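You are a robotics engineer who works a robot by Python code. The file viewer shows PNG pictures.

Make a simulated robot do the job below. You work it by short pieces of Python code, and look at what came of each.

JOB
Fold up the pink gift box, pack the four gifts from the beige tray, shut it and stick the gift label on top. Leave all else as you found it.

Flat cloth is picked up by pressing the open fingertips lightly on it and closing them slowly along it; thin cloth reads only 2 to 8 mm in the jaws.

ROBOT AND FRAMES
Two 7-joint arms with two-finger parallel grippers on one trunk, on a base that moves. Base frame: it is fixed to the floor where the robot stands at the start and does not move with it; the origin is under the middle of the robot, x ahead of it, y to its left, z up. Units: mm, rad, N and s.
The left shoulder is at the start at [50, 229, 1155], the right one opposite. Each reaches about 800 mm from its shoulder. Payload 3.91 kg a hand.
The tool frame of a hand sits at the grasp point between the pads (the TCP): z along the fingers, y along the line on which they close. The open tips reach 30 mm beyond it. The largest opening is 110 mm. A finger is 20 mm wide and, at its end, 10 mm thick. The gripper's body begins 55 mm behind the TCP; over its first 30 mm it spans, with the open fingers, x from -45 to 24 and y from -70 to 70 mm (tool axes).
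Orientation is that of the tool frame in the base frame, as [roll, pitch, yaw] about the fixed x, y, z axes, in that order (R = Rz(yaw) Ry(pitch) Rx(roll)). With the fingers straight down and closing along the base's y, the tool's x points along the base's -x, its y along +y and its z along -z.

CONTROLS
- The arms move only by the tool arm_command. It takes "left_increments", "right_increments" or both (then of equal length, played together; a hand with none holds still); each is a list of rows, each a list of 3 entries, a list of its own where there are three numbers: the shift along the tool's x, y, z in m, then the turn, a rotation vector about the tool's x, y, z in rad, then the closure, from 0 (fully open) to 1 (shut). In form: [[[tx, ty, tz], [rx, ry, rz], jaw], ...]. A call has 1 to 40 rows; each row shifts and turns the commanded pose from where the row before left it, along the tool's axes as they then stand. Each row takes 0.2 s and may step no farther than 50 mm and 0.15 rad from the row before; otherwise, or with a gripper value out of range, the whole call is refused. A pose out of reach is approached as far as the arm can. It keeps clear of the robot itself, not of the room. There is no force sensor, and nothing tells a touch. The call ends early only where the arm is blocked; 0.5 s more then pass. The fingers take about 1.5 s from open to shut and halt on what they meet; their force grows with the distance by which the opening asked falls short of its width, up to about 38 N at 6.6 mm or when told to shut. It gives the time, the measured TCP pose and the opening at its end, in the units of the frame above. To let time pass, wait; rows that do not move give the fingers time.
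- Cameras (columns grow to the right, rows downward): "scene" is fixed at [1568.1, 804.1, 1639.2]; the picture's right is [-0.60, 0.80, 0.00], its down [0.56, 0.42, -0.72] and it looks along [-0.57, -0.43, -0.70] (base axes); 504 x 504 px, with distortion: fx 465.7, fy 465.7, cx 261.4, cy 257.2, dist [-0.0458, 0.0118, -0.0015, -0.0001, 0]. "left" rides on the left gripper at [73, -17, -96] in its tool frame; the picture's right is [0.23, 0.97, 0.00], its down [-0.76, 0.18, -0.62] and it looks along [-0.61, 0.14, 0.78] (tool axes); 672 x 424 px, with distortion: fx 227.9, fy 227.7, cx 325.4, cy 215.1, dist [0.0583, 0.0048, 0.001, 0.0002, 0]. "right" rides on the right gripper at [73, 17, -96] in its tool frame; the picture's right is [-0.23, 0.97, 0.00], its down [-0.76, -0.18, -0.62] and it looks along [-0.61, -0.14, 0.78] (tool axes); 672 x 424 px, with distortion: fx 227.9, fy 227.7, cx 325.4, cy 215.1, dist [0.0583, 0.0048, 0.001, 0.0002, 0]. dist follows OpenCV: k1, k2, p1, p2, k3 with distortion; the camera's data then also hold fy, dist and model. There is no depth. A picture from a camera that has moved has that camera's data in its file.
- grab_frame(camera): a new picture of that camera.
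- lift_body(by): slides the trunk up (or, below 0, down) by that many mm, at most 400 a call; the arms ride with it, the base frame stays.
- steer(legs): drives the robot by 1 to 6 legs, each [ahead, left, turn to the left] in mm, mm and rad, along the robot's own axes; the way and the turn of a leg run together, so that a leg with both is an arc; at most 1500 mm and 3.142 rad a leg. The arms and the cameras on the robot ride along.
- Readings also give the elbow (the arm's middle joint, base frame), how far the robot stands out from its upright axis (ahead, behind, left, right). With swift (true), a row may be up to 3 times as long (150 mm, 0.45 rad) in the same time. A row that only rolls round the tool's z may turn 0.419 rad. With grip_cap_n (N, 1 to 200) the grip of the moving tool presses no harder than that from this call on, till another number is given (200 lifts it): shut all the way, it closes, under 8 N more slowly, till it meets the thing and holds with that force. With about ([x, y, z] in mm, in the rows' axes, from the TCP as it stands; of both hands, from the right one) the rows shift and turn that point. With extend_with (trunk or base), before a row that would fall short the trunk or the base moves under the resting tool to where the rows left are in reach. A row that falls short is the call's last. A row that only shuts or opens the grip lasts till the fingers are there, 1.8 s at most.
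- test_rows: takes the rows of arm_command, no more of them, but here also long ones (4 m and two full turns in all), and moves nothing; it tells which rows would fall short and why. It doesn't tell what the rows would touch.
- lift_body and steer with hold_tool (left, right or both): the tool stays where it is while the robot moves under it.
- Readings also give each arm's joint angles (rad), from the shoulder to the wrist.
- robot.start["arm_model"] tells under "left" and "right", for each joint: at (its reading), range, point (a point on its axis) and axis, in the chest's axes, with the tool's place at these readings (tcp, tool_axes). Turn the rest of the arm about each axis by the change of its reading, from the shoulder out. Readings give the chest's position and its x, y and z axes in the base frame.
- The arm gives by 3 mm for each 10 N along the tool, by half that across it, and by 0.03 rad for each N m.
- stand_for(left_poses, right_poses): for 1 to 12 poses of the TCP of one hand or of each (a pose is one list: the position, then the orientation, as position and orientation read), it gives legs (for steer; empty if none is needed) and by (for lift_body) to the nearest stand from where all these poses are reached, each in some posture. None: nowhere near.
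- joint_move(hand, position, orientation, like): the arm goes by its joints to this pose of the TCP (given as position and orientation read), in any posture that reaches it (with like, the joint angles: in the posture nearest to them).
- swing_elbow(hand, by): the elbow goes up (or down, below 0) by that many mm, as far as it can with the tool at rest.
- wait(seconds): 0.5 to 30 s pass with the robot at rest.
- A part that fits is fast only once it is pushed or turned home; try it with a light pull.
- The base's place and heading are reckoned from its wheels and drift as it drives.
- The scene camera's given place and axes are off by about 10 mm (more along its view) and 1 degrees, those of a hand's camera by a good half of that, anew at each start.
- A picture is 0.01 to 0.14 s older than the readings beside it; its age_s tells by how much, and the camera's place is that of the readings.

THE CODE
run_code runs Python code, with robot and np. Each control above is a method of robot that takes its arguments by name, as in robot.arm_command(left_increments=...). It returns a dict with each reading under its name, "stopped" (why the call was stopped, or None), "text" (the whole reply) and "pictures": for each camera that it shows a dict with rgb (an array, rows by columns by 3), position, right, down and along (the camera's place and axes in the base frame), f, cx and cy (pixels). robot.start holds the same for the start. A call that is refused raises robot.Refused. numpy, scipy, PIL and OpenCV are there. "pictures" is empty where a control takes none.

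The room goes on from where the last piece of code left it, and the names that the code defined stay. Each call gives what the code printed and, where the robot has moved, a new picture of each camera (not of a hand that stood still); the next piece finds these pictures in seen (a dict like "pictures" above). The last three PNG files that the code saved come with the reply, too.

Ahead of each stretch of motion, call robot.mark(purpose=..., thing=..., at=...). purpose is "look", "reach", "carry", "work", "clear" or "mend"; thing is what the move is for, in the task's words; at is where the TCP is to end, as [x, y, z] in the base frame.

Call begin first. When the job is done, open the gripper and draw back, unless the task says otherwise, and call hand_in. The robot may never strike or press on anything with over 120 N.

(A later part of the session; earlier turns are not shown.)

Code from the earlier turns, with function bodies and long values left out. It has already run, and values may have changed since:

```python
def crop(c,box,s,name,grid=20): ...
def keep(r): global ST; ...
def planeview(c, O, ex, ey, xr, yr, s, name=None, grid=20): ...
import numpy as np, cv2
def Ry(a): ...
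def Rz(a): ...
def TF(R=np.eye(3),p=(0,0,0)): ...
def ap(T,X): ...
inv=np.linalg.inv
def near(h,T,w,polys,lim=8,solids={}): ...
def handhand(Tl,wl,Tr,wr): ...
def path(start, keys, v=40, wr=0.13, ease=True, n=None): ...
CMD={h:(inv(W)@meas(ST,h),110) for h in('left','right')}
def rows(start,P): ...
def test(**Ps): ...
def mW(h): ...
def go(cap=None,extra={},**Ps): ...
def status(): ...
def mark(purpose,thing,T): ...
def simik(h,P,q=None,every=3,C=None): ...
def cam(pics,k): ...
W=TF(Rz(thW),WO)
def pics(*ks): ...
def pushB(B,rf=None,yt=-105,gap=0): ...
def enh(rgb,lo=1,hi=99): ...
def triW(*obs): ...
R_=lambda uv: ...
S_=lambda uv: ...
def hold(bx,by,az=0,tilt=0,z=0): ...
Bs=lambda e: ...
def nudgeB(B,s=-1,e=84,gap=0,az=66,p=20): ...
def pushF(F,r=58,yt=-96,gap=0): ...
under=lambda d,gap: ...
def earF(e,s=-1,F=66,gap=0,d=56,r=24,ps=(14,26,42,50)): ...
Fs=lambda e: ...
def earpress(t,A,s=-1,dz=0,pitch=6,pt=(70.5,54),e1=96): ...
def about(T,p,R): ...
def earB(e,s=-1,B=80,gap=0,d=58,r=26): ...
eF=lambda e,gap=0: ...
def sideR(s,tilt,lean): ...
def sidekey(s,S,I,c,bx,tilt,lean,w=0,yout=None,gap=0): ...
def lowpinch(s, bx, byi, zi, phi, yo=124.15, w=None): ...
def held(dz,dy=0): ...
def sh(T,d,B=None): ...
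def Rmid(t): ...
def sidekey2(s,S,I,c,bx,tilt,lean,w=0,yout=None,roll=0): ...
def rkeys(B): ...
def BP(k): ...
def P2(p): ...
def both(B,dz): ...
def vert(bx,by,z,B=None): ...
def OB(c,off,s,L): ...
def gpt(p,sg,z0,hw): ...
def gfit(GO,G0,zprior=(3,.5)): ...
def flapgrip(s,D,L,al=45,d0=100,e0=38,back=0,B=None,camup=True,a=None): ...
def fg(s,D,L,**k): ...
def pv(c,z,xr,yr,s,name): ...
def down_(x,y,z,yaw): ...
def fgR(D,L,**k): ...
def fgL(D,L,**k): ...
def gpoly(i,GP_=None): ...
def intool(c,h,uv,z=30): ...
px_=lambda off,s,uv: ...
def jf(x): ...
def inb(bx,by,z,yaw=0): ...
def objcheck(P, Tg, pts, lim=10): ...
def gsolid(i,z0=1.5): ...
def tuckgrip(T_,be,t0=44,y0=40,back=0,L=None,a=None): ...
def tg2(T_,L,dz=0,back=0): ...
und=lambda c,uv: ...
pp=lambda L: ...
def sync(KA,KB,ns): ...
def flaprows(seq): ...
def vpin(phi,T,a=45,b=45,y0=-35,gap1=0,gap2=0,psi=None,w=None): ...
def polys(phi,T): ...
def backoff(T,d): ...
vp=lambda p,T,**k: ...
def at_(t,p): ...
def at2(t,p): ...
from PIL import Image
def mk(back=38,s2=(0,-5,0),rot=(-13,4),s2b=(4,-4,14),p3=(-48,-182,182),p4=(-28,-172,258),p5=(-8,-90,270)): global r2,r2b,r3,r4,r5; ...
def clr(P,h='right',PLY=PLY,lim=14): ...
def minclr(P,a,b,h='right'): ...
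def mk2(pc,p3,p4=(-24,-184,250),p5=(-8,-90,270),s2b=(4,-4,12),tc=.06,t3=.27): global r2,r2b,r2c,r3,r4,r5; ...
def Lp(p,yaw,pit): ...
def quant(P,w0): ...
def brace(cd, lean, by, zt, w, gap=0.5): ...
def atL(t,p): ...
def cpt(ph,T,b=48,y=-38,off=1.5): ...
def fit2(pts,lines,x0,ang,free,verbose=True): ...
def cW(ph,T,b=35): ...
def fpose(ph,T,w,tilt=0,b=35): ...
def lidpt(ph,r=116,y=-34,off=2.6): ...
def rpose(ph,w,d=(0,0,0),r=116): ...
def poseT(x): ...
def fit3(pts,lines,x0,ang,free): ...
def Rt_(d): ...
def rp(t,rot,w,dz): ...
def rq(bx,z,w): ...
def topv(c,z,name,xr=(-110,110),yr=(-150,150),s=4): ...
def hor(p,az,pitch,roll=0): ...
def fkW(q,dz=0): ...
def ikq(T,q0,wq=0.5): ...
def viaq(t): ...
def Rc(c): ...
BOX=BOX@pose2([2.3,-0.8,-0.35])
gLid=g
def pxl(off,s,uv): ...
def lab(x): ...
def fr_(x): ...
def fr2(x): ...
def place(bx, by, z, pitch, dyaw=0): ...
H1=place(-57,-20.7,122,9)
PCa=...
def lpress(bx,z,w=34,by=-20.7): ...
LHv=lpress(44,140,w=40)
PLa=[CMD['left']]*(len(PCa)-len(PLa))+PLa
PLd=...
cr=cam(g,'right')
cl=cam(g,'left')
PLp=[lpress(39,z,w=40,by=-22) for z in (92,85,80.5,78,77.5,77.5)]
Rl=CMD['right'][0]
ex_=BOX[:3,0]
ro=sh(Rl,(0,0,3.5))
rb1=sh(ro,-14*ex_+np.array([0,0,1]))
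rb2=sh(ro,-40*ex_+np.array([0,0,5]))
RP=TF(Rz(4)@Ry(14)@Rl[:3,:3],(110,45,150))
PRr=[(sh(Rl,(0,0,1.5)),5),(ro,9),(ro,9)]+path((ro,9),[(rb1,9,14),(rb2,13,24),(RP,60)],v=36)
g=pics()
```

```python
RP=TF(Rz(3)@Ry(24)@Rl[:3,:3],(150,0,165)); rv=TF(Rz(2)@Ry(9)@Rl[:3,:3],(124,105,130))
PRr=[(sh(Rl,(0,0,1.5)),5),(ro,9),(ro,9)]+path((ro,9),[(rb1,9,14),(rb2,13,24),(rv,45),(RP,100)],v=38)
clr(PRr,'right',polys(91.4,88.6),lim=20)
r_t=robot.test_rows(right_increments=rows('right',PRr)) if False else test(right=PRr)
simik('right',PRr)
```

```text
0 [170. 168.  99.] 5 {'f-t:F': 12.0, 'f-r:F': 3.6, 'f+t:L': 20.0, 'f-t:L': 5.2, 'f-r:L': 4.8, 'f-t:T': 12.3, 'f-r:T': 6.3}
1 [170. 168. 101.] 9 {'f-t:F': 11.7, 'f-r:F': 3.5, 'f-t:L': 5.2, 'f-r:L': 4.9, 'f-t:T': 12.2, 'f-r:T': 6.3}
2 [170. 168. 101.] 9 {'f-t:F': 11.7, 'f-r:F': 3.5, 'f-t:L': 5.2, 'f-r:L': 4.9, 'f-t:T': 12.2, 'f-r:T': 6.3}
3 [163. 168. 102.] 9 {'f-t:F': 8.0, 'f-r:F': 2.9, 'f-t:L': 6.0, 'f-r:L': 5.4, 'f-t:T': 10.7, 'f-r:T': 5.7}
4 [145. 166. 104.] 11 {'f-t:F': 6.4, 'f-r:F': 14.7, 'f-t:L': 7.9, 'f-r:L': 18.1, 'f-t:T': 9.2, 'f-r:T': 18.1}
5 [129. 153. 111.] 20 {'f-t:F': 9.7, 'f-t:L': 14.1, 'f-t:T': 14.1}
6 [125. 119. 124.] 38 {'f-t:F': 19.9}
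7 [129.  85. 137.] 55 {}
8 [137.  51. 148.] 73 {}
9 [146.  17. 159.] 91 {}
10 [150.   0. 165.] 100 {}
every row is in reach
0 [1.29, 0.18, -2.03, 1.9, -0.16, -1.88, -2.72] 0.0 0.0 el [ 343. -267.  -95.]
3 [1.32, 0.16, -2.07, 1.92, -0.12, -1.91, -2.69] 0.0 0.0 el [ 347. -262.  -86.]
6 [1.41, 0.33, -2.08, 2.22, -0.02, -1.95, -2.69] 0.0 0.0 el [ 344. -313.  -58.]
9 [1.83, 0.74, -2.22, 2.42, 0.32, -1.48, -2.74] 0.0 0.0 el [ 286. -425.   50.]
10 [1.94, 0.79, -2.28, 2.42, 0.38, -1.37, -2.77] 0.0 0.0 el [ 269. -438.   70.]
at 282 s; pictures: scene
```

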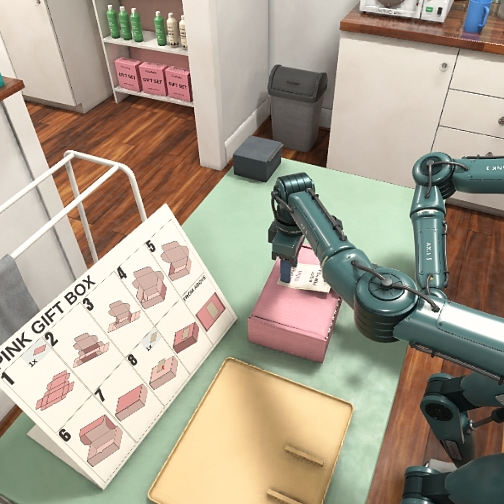

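```python
ws=[5,9,9,9,9,9,22,42,64,86,100]
PRr=[(sh(T,(0,0,1 if 0<i<6 else 0)),w) for i,((T,_),w) in enumerate(zip(PRr,ws))]
mark('clear','gift label',RP)
go(right=PRr)
g=pics(); topv(cam(g,'left'),79.5,'a.png')
crop(cam(g,'scene'),(240,225,390,365),8,'b.png',grid=10)
```

```text
left W [280.72 168.53 110.4 ] err [ 0.63 -1.28  2.9 ] rot [ 0.18 -0.56 -0.35] w 40.1 q [1.47, -0.05, -1.48, 0.78, 1.42, -1.56, 0.9]
right W [150.63  -1.6  164.9 ] err [ 0.63 -1.6  -0.1 ] rot [-0.08 -0.18 -0.09] w 99.9 q [1.75, 0.89, -2.06, 2.42, 0.36, -1.43, -2.94]
t 285.3 chest [-295.85  185.98  335.5 ]
at 285 s; pictures: scene, right, a.png, b.png
```

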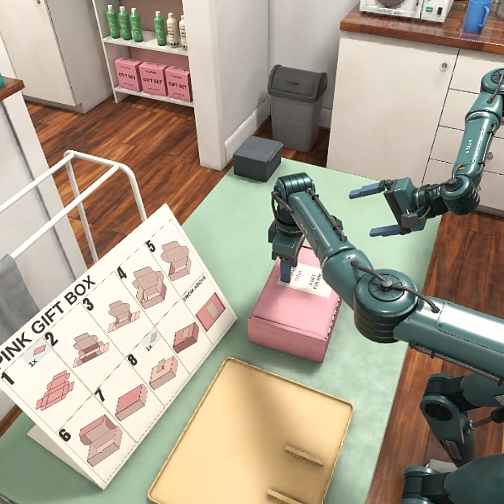

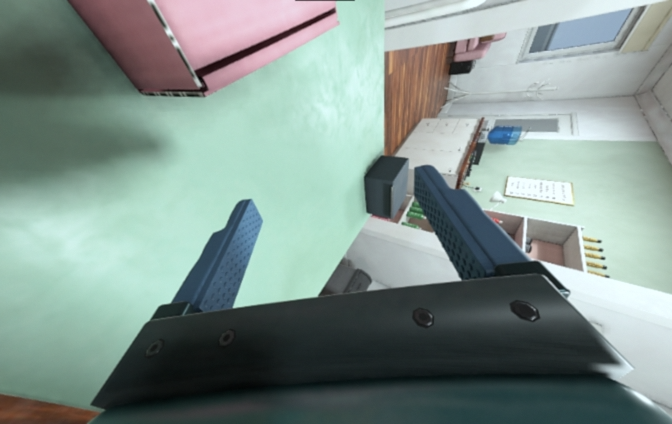

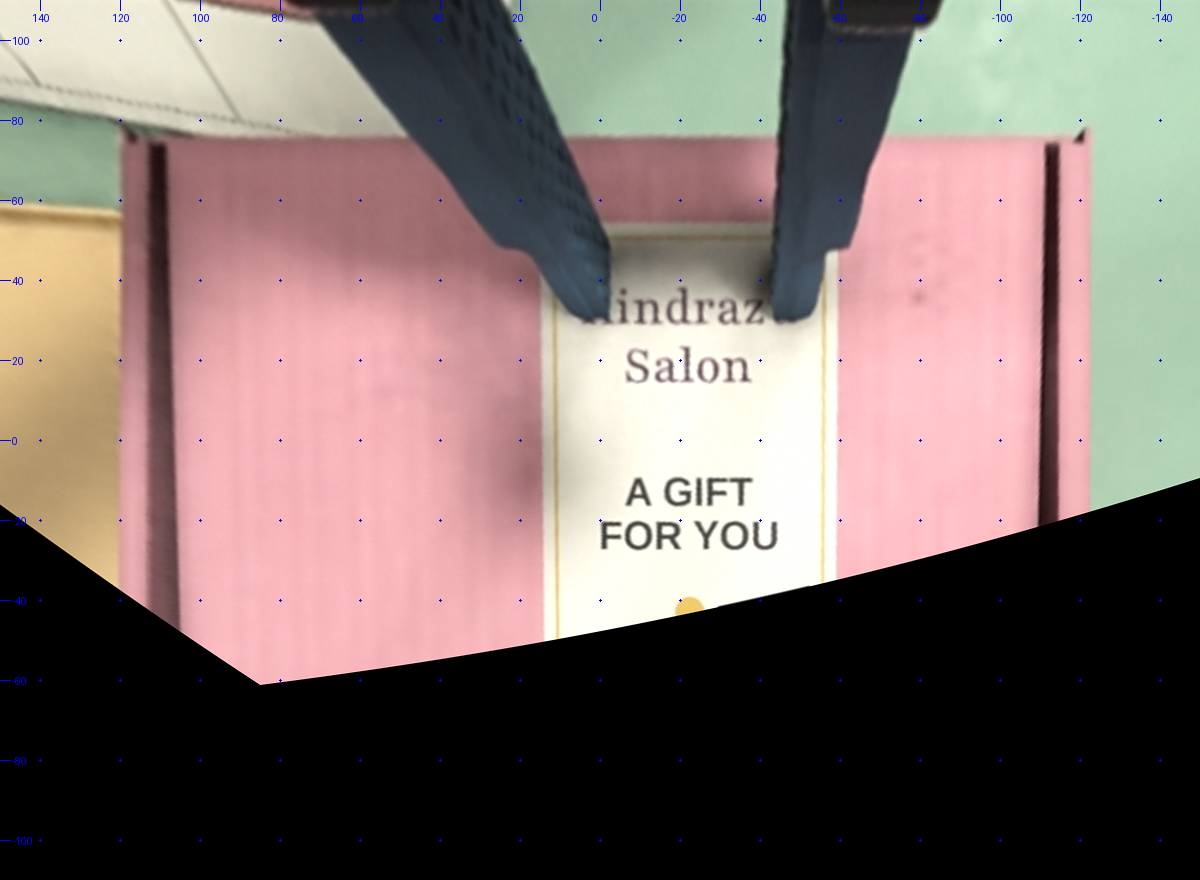

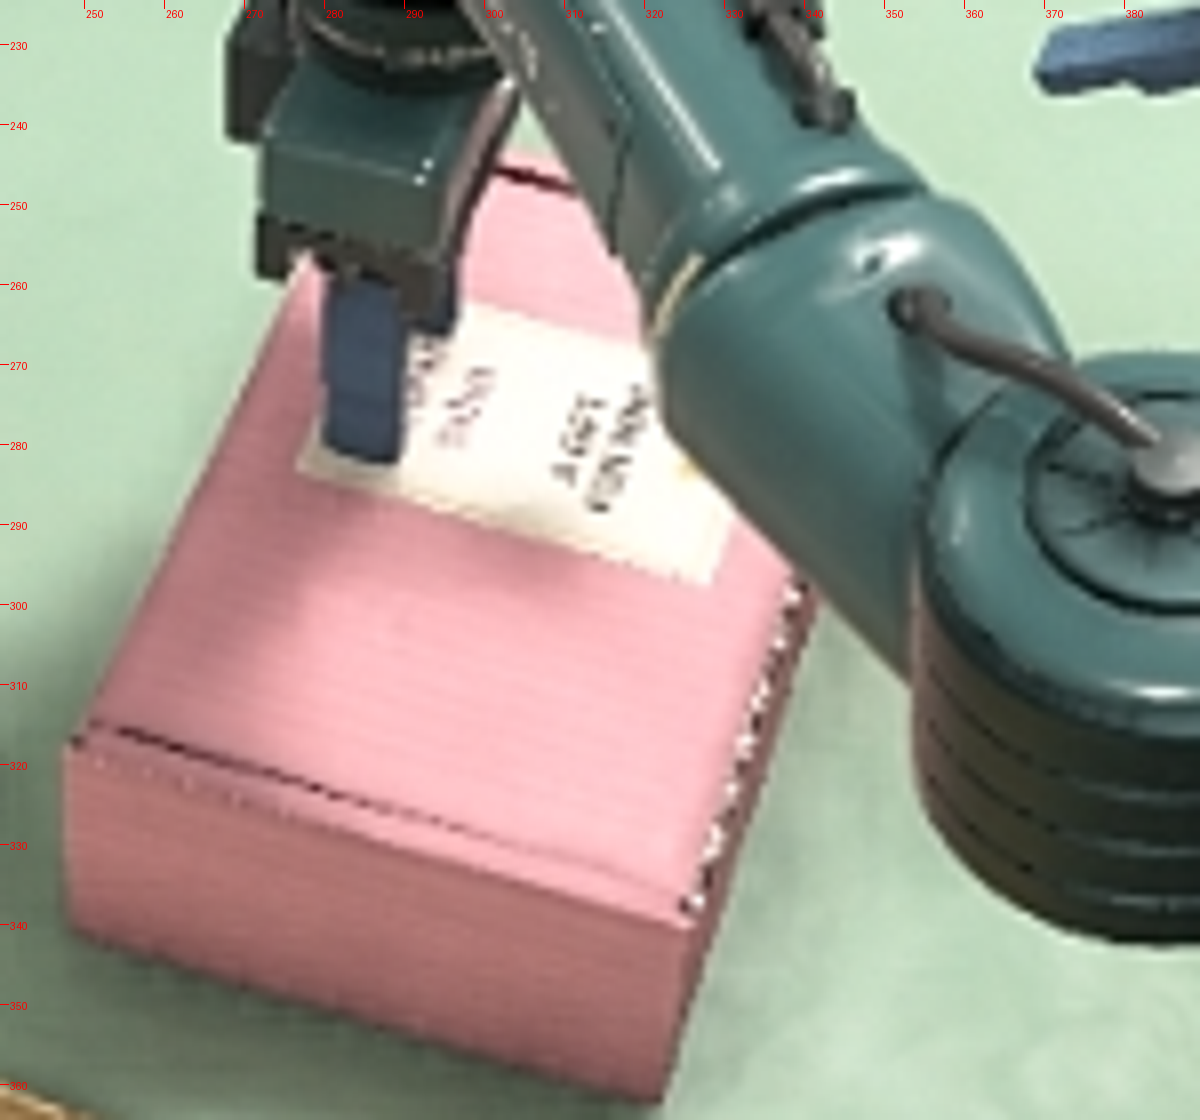

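```python
def lp(bx,z): return lpress(bx,z,w=40,by=-22)
seq=[(39,76.2),(39,76.2),(38,85),(22,91),(3,88),(-1,80.5),(-1,76.5),(-1,75),(-1,75),(-1,75)]
seq2=[(-2,84),(-18,90),(-37,87),(-41,79.5),(-41,75.3),(-41,73.8),(-41,73.8),(-41,73.8)]
P1_=[lp(*s) for s in seq]; P2_=[lp(*s) for s in seq2]
test(left=P1_+P2_)
mark('work','gift label',P1_[-1][0])
go(left=P1_); print(ap(inv(BOX)@mW('left'),[0,0,30]))
mark('work','gift label',P2_[-1][0])
go(left=P2_); print(ap(inv(BOX)@mW('left'),[0,0,30]))
g=pics(); topv(cam(g,'left'),79.0,'a.png')
```

```text
every row is in reach
left W [240.62 165.74 109.  ] err [ 0.44 -1.38  4.  ] rot [-0.04 -0.81 -0.18] w 40.1 q [1.45, 0.05, -1.49, 1.08, 1.42, -1.57, 1.08]
right W [150.46  -1.46 164.7 ] err [ 0.46 -1.46 -0.3 ] rot [-0.08 -0.18  0.03] w 99.9 q [1.75, 0.89, -2.06, 2.42, 0.35, -1.43, -2.93]
t 287.4 chest [-294.43  185.02  337.4 ]
[ -0.23 -23.45  79.  ]
left W [201.38 165.64 108.8 ] err [1.11 1.2  5.  ] rot [ 0.21 -0.85 -0.06] w 40.1 q [1.44, 0.13, -1.51, 1.3, 1.42, -1.58, 1.24]
right W [150.68  -1.41 164.6 ] err [ 0.68 -1.41 -0.4 ] rot [-0.08 -0.18  0.03] w 99.9 q [1.74, 0.89, -2.07, 2.42, 0.35, -1.43, -2.93]
t 289.1 chest [-294.59  187.32  337.6 ]
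[-39.36 -20.8   78.8 ]
at 289 s; pictures: scene, left, a.png
```

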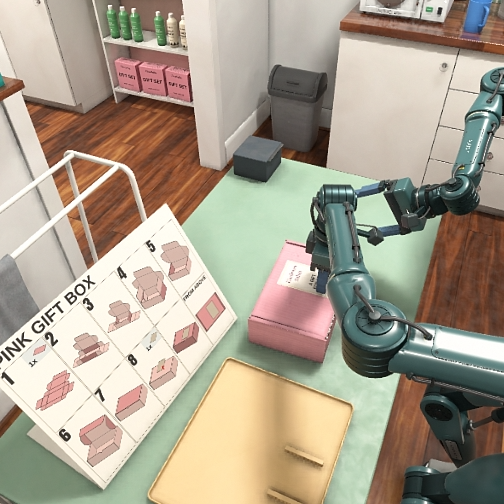

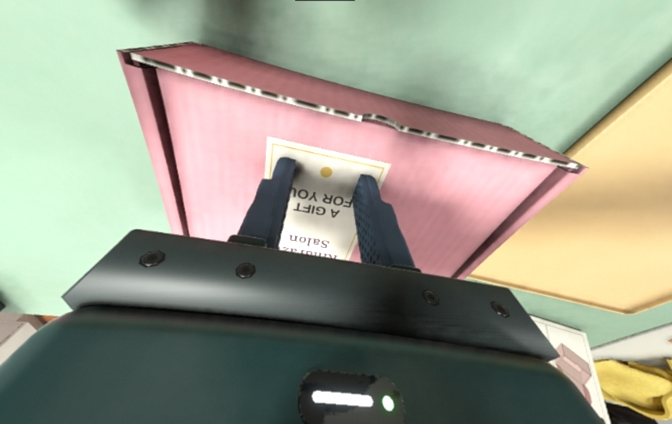

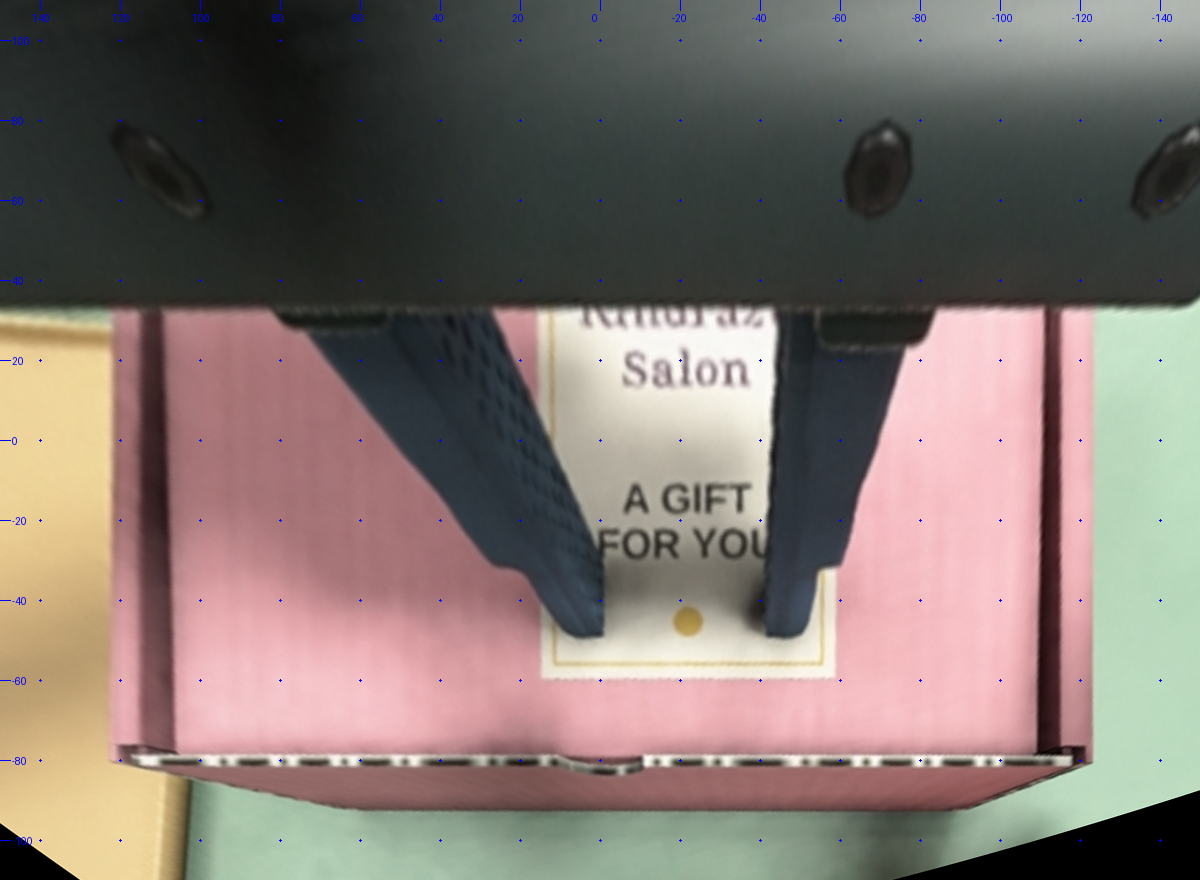

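```python
Lc=CMD['left'][0]
LE=TF(Lc[:3,:3],(175,345,270))
PLe=path(CMD['left'],[(sh(Lc,(0,0,22)),40,16),(sh(Lc,(-6,35,75)),60),(LE,100)],v=42)
test(left=PLe)
mark('clear','gift box',LE)
go(left=PLe)
g=pics(); topv(cam(g,'left'),79.0,'a.png')
crop(cam(g,'scene'),(240,225,390,365),8,'b.png',grid=10)
```

```text
every row is in reach
left W [172.9  345.19 269.7 ] err [-2.1   0.19 -0.3 ] rot [ 0.05 -0.17 -0.12] w 100.1 q [1.73, 0.65, -1.4, 1.67, 1.72, -1.83, 1.11]
right W [151.17  -1.94 165.3 ] err [ 1.17 -1.94  0.3 ] rot [ 0.21 -0.13  0.08] w 99.9 q [1.75, 0.89, -2.07, 2.42, 0.35, -1.42, -2.93]
t 291.4 chest [-294.11  187.2   338.2 ]
at 291 s; pictures: scene, left, a.png, b.png
```

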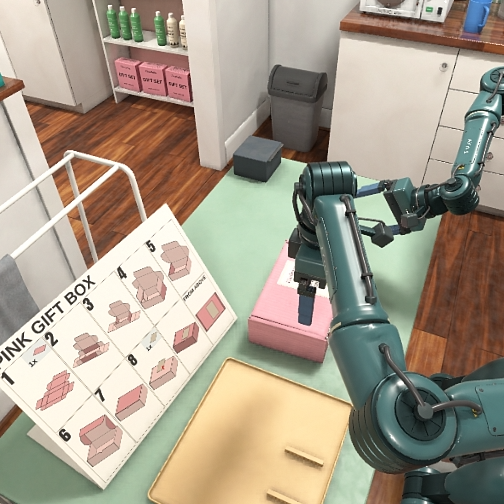

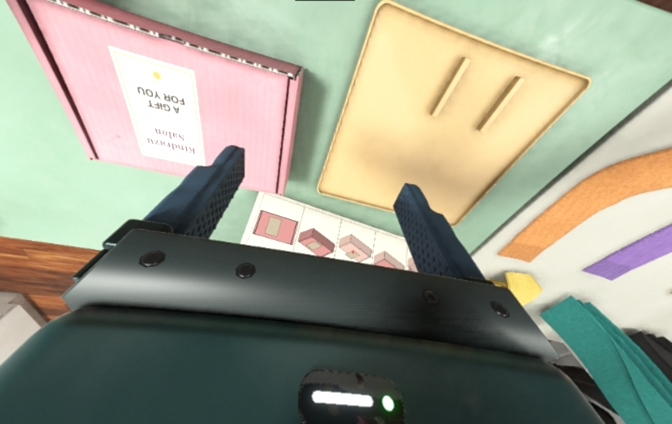

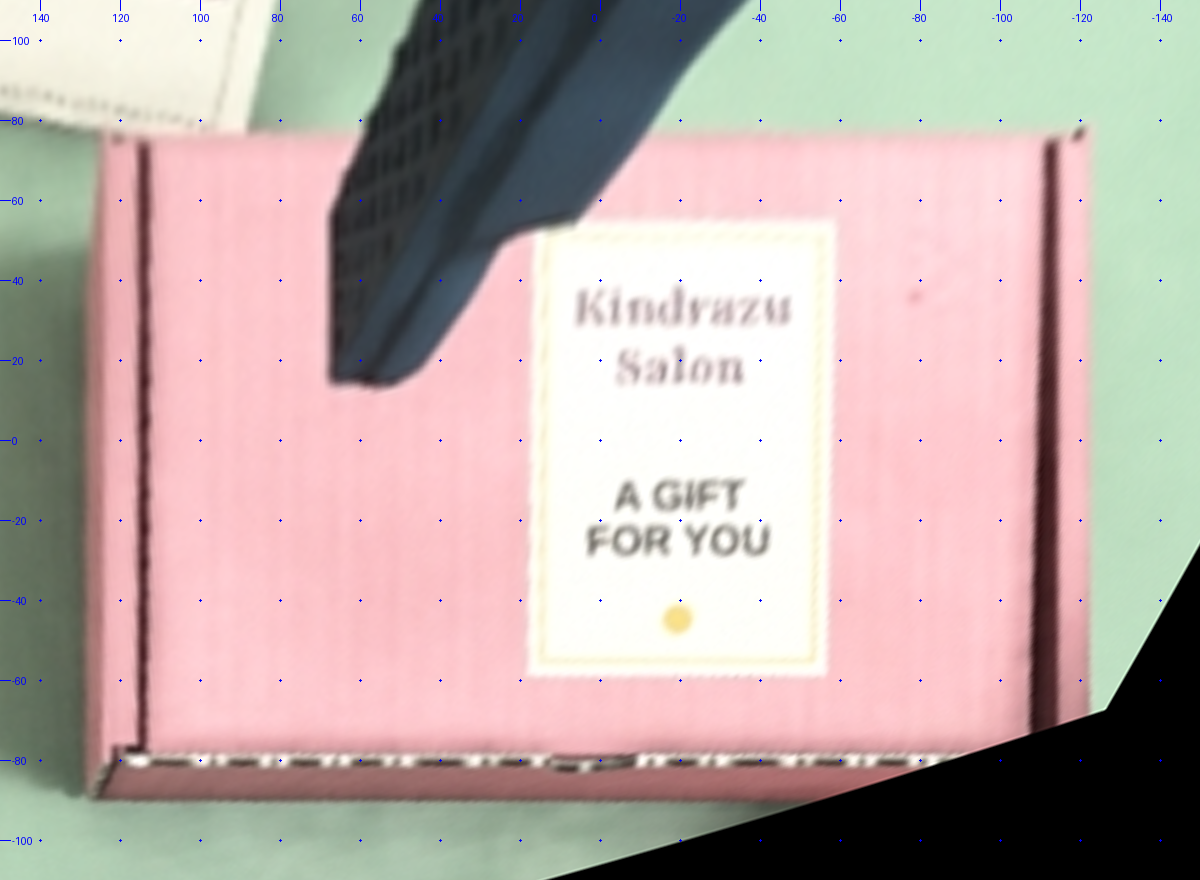

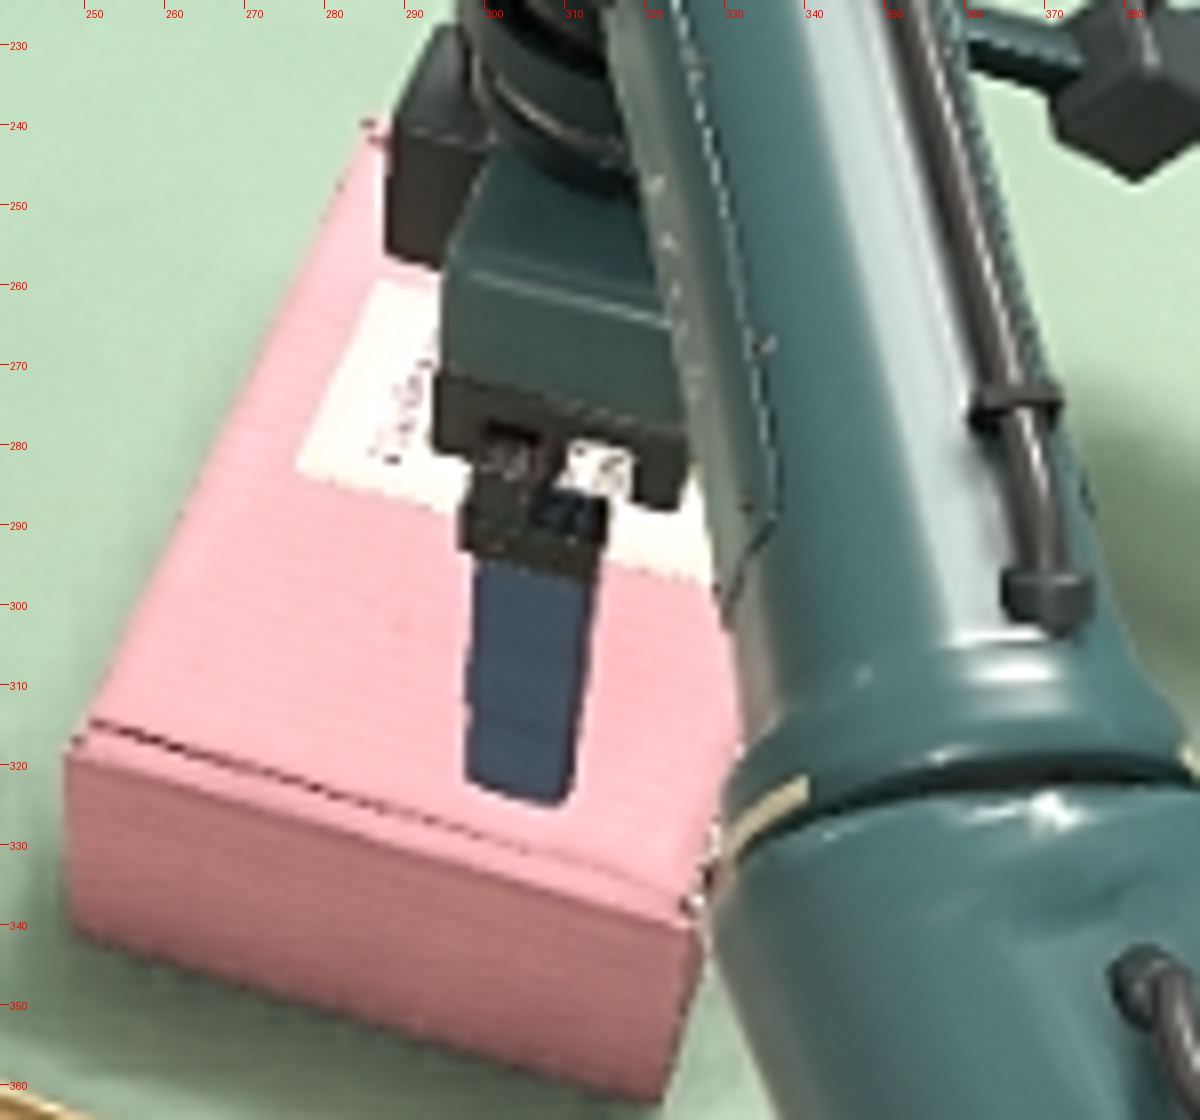

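```python
keep(robot.wait(seconds=3))
g2=pics(); cl=cam(g2,'left')
print('left image change',np.abs(cv2.GaussianBlur(g2['left']['rgb'].astype(np.float32),(5,5),0)-cv2.GaussianBlur(g['left']['rgb'].astype(np.float32),(5,5),0))[:200,:320].max())
a0=robot.start['pictures']['scene']['rgb'].astype(np.uint8); a1=g2['scene']['rgb'].astype(np.uint8)
Image.fromarray(np.hstack([a0,a1])).resize((1512,756),Image.BICUBIC).save('a.png')
b0=np.array([360.5,273,0]); bl_=np.array([407,688.5,0]); tr=np.array([505,259.2,262.8])
eu=(tr-b0)/np.linalg.norm(tr-b0); el=(bl_-b0)/np.linalg.norm(bl_-b0)
planeview(cam(gLid,'left'),np.ravel(ap(W,b0)),W[:3,:3]@eu,W[:3,:3]@el,(0,140),(-10,190),6,'b.png')
planeview(cl,np.ravel(ap(W,b0)),W[:3,:3]@eu,W[:3,:3]@el,(0,140),(-10,190),6,'c.png')
```

```text
left image change 67.00781
at 294 s; pictures: scene, a.png, b.png, c.png
```

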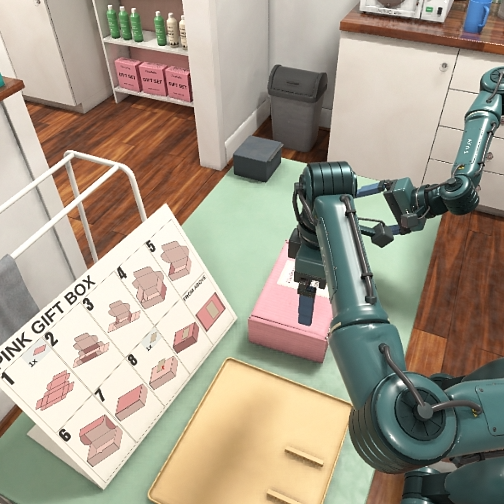

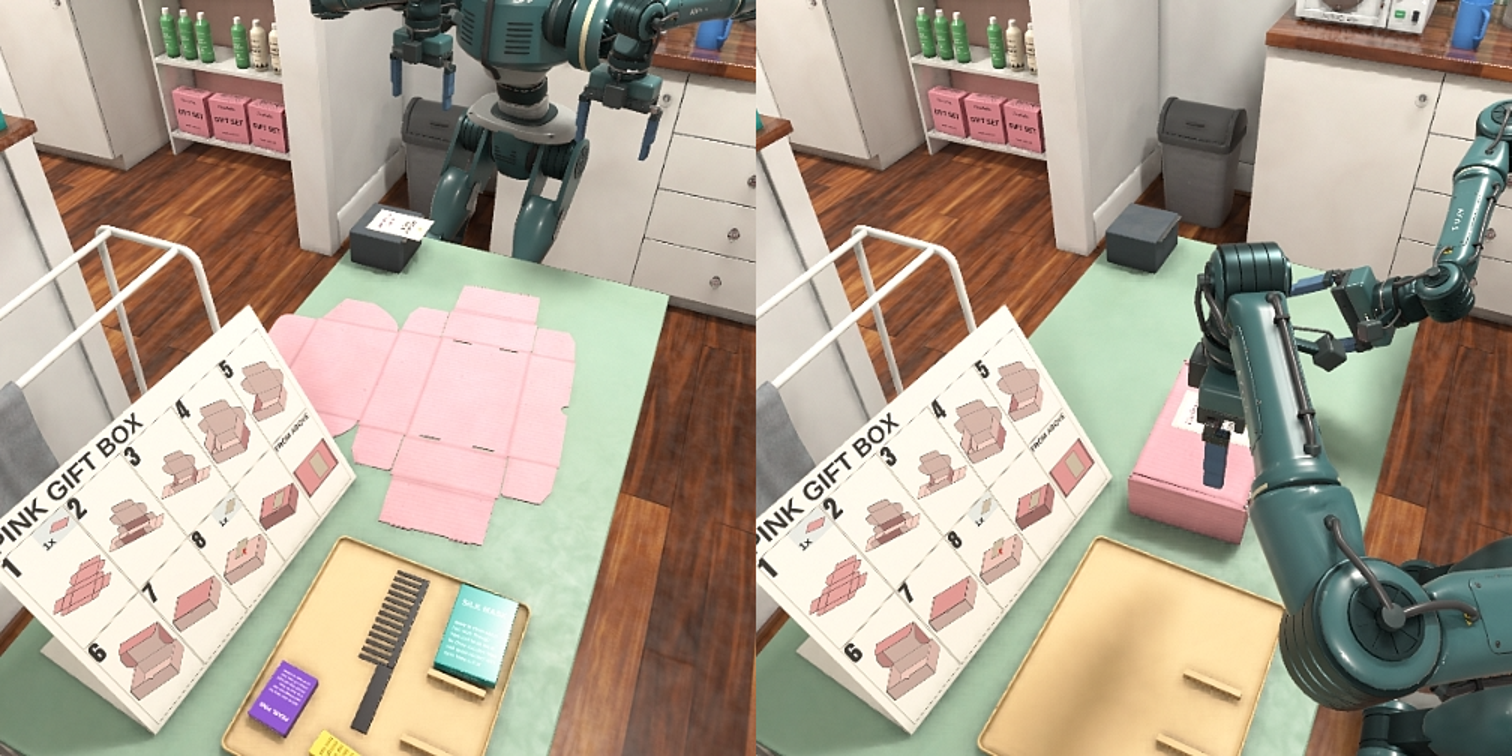

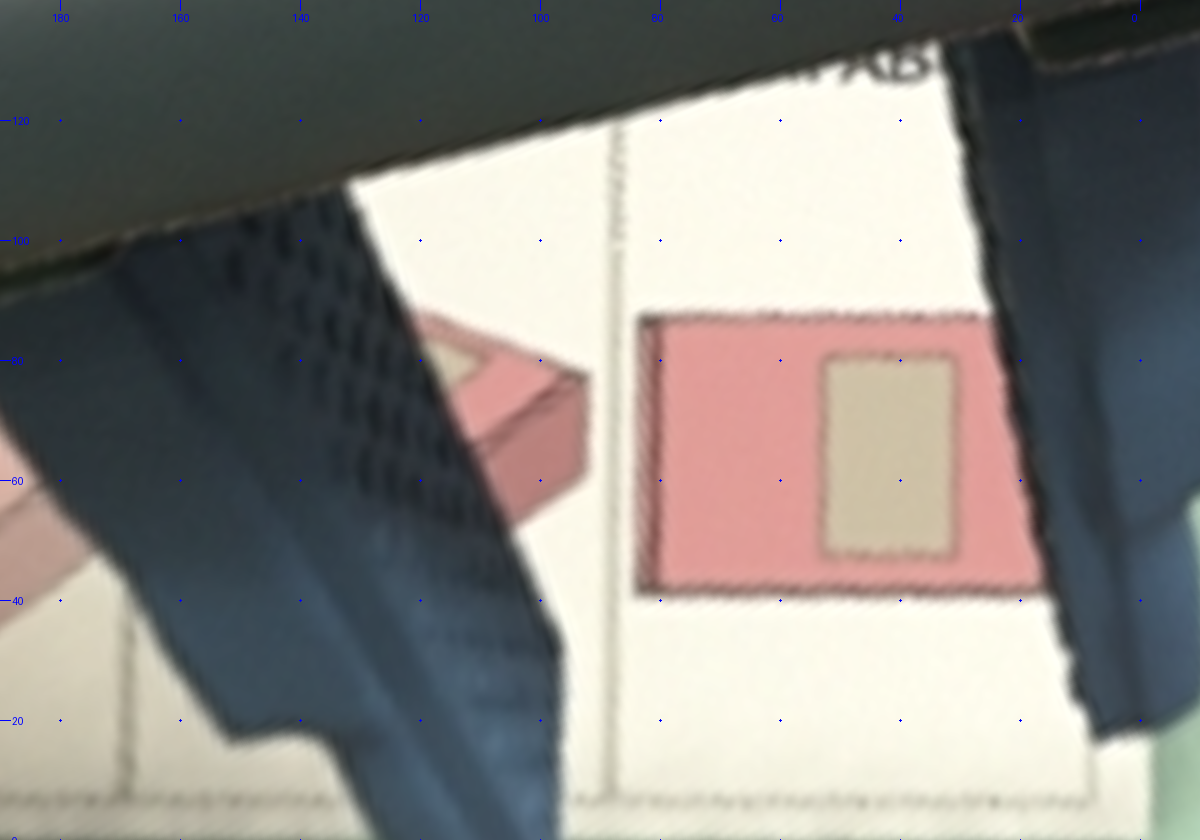

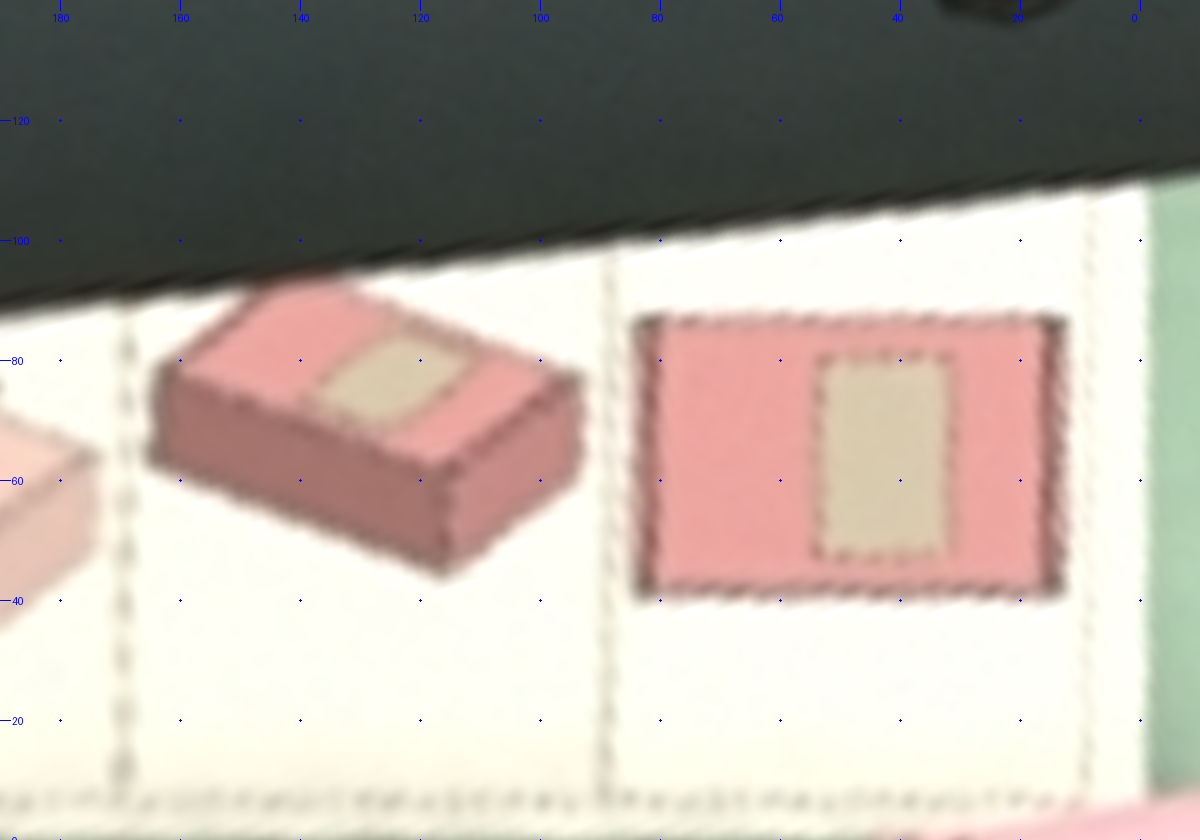

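```python
status()
topv(cl,79.0,'a.png')
crop(cam(g2,'right'),(40,0,380,130),4,'b.png',grid=20)
d=np.abs(g2['scene']['rgb'].astype(float)-g['scene']['rgb'].astype(float))[300:362,245:296]; print(d.mean(),d.max())
```

```text
left W [172.97 345.07 269.3 ] err [-2.03  0.07 -0.7 ] rot [ 0.16 -0.16 -0.12] w 100.1 q [1.73, 0.65, -1.4, 1.67, 1.72, -1.83, 1.11]
right W [151.19  -1.84 165.4 ] err [ 1.19 -1.84  0.4 ] rot [-0.08 -0.13  0.14] w 99.9 q [1.75, 0.88, -2.07, 2.42, 0.35, -1.42, -2.93]
t 294.4 chest [-294.08  187.3   338.3 ]
0.762281256588657 4.0
at 294 s; pictures: a.png, b.png
```

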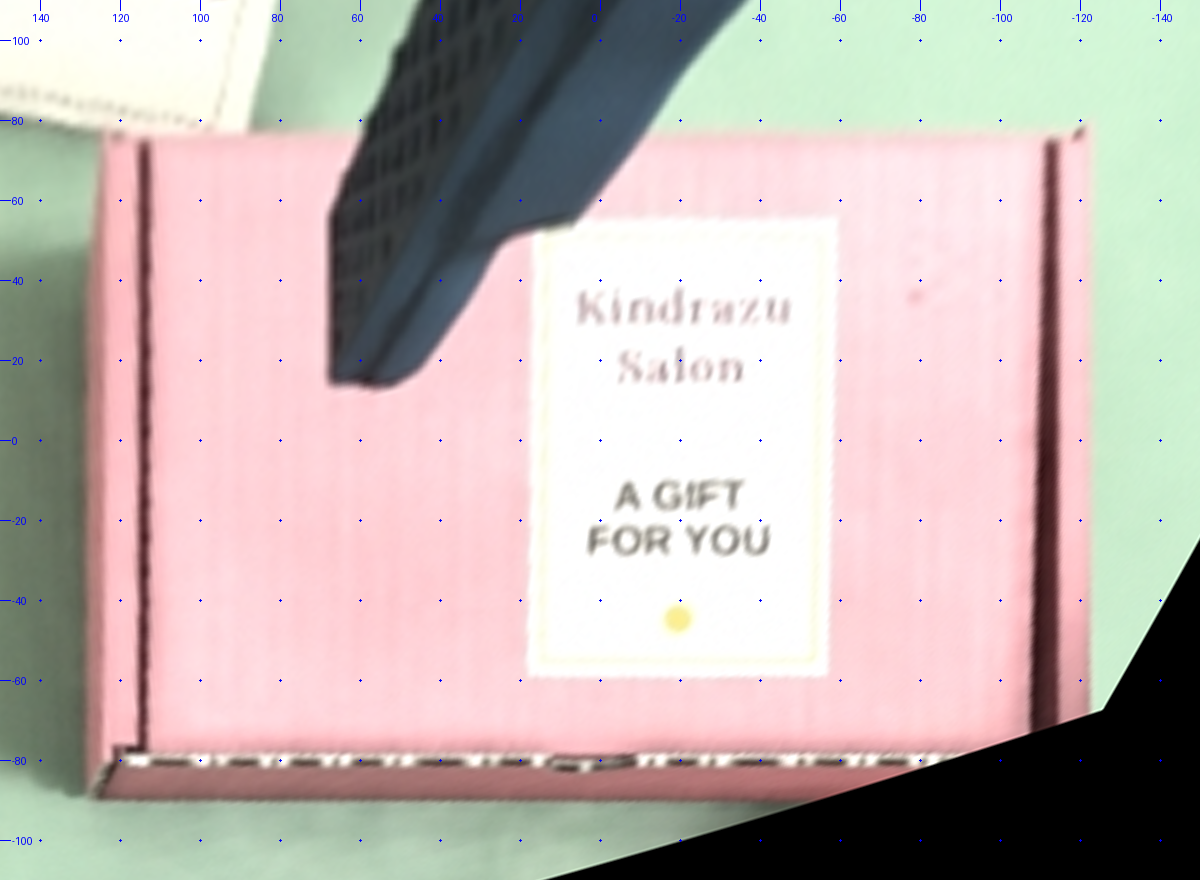

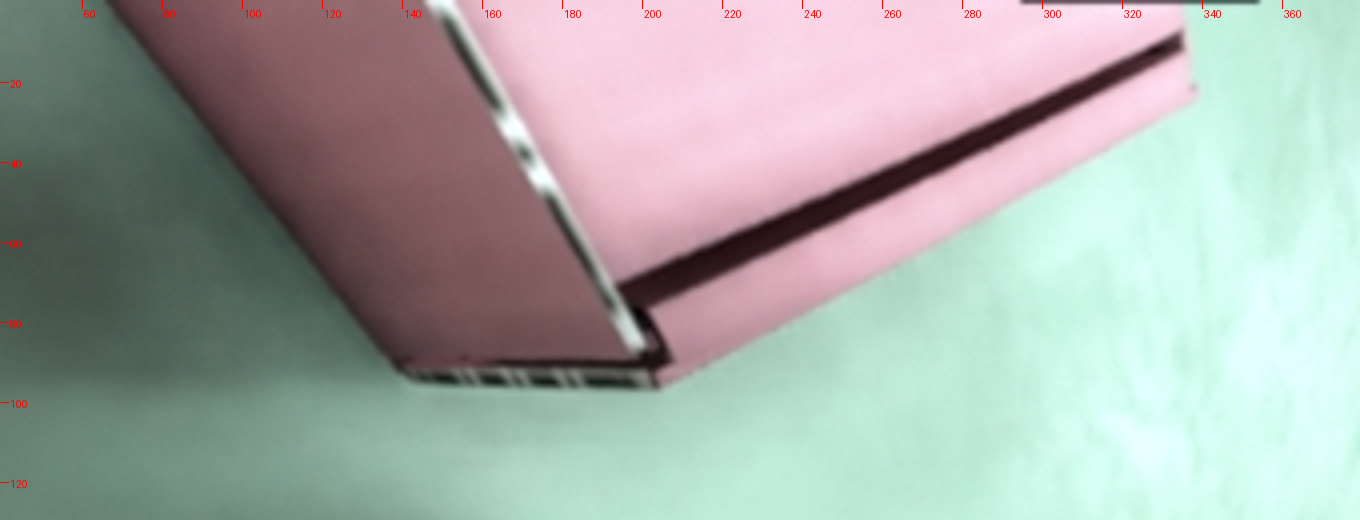

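Request:
hand_in()

```text
Handed in.
```

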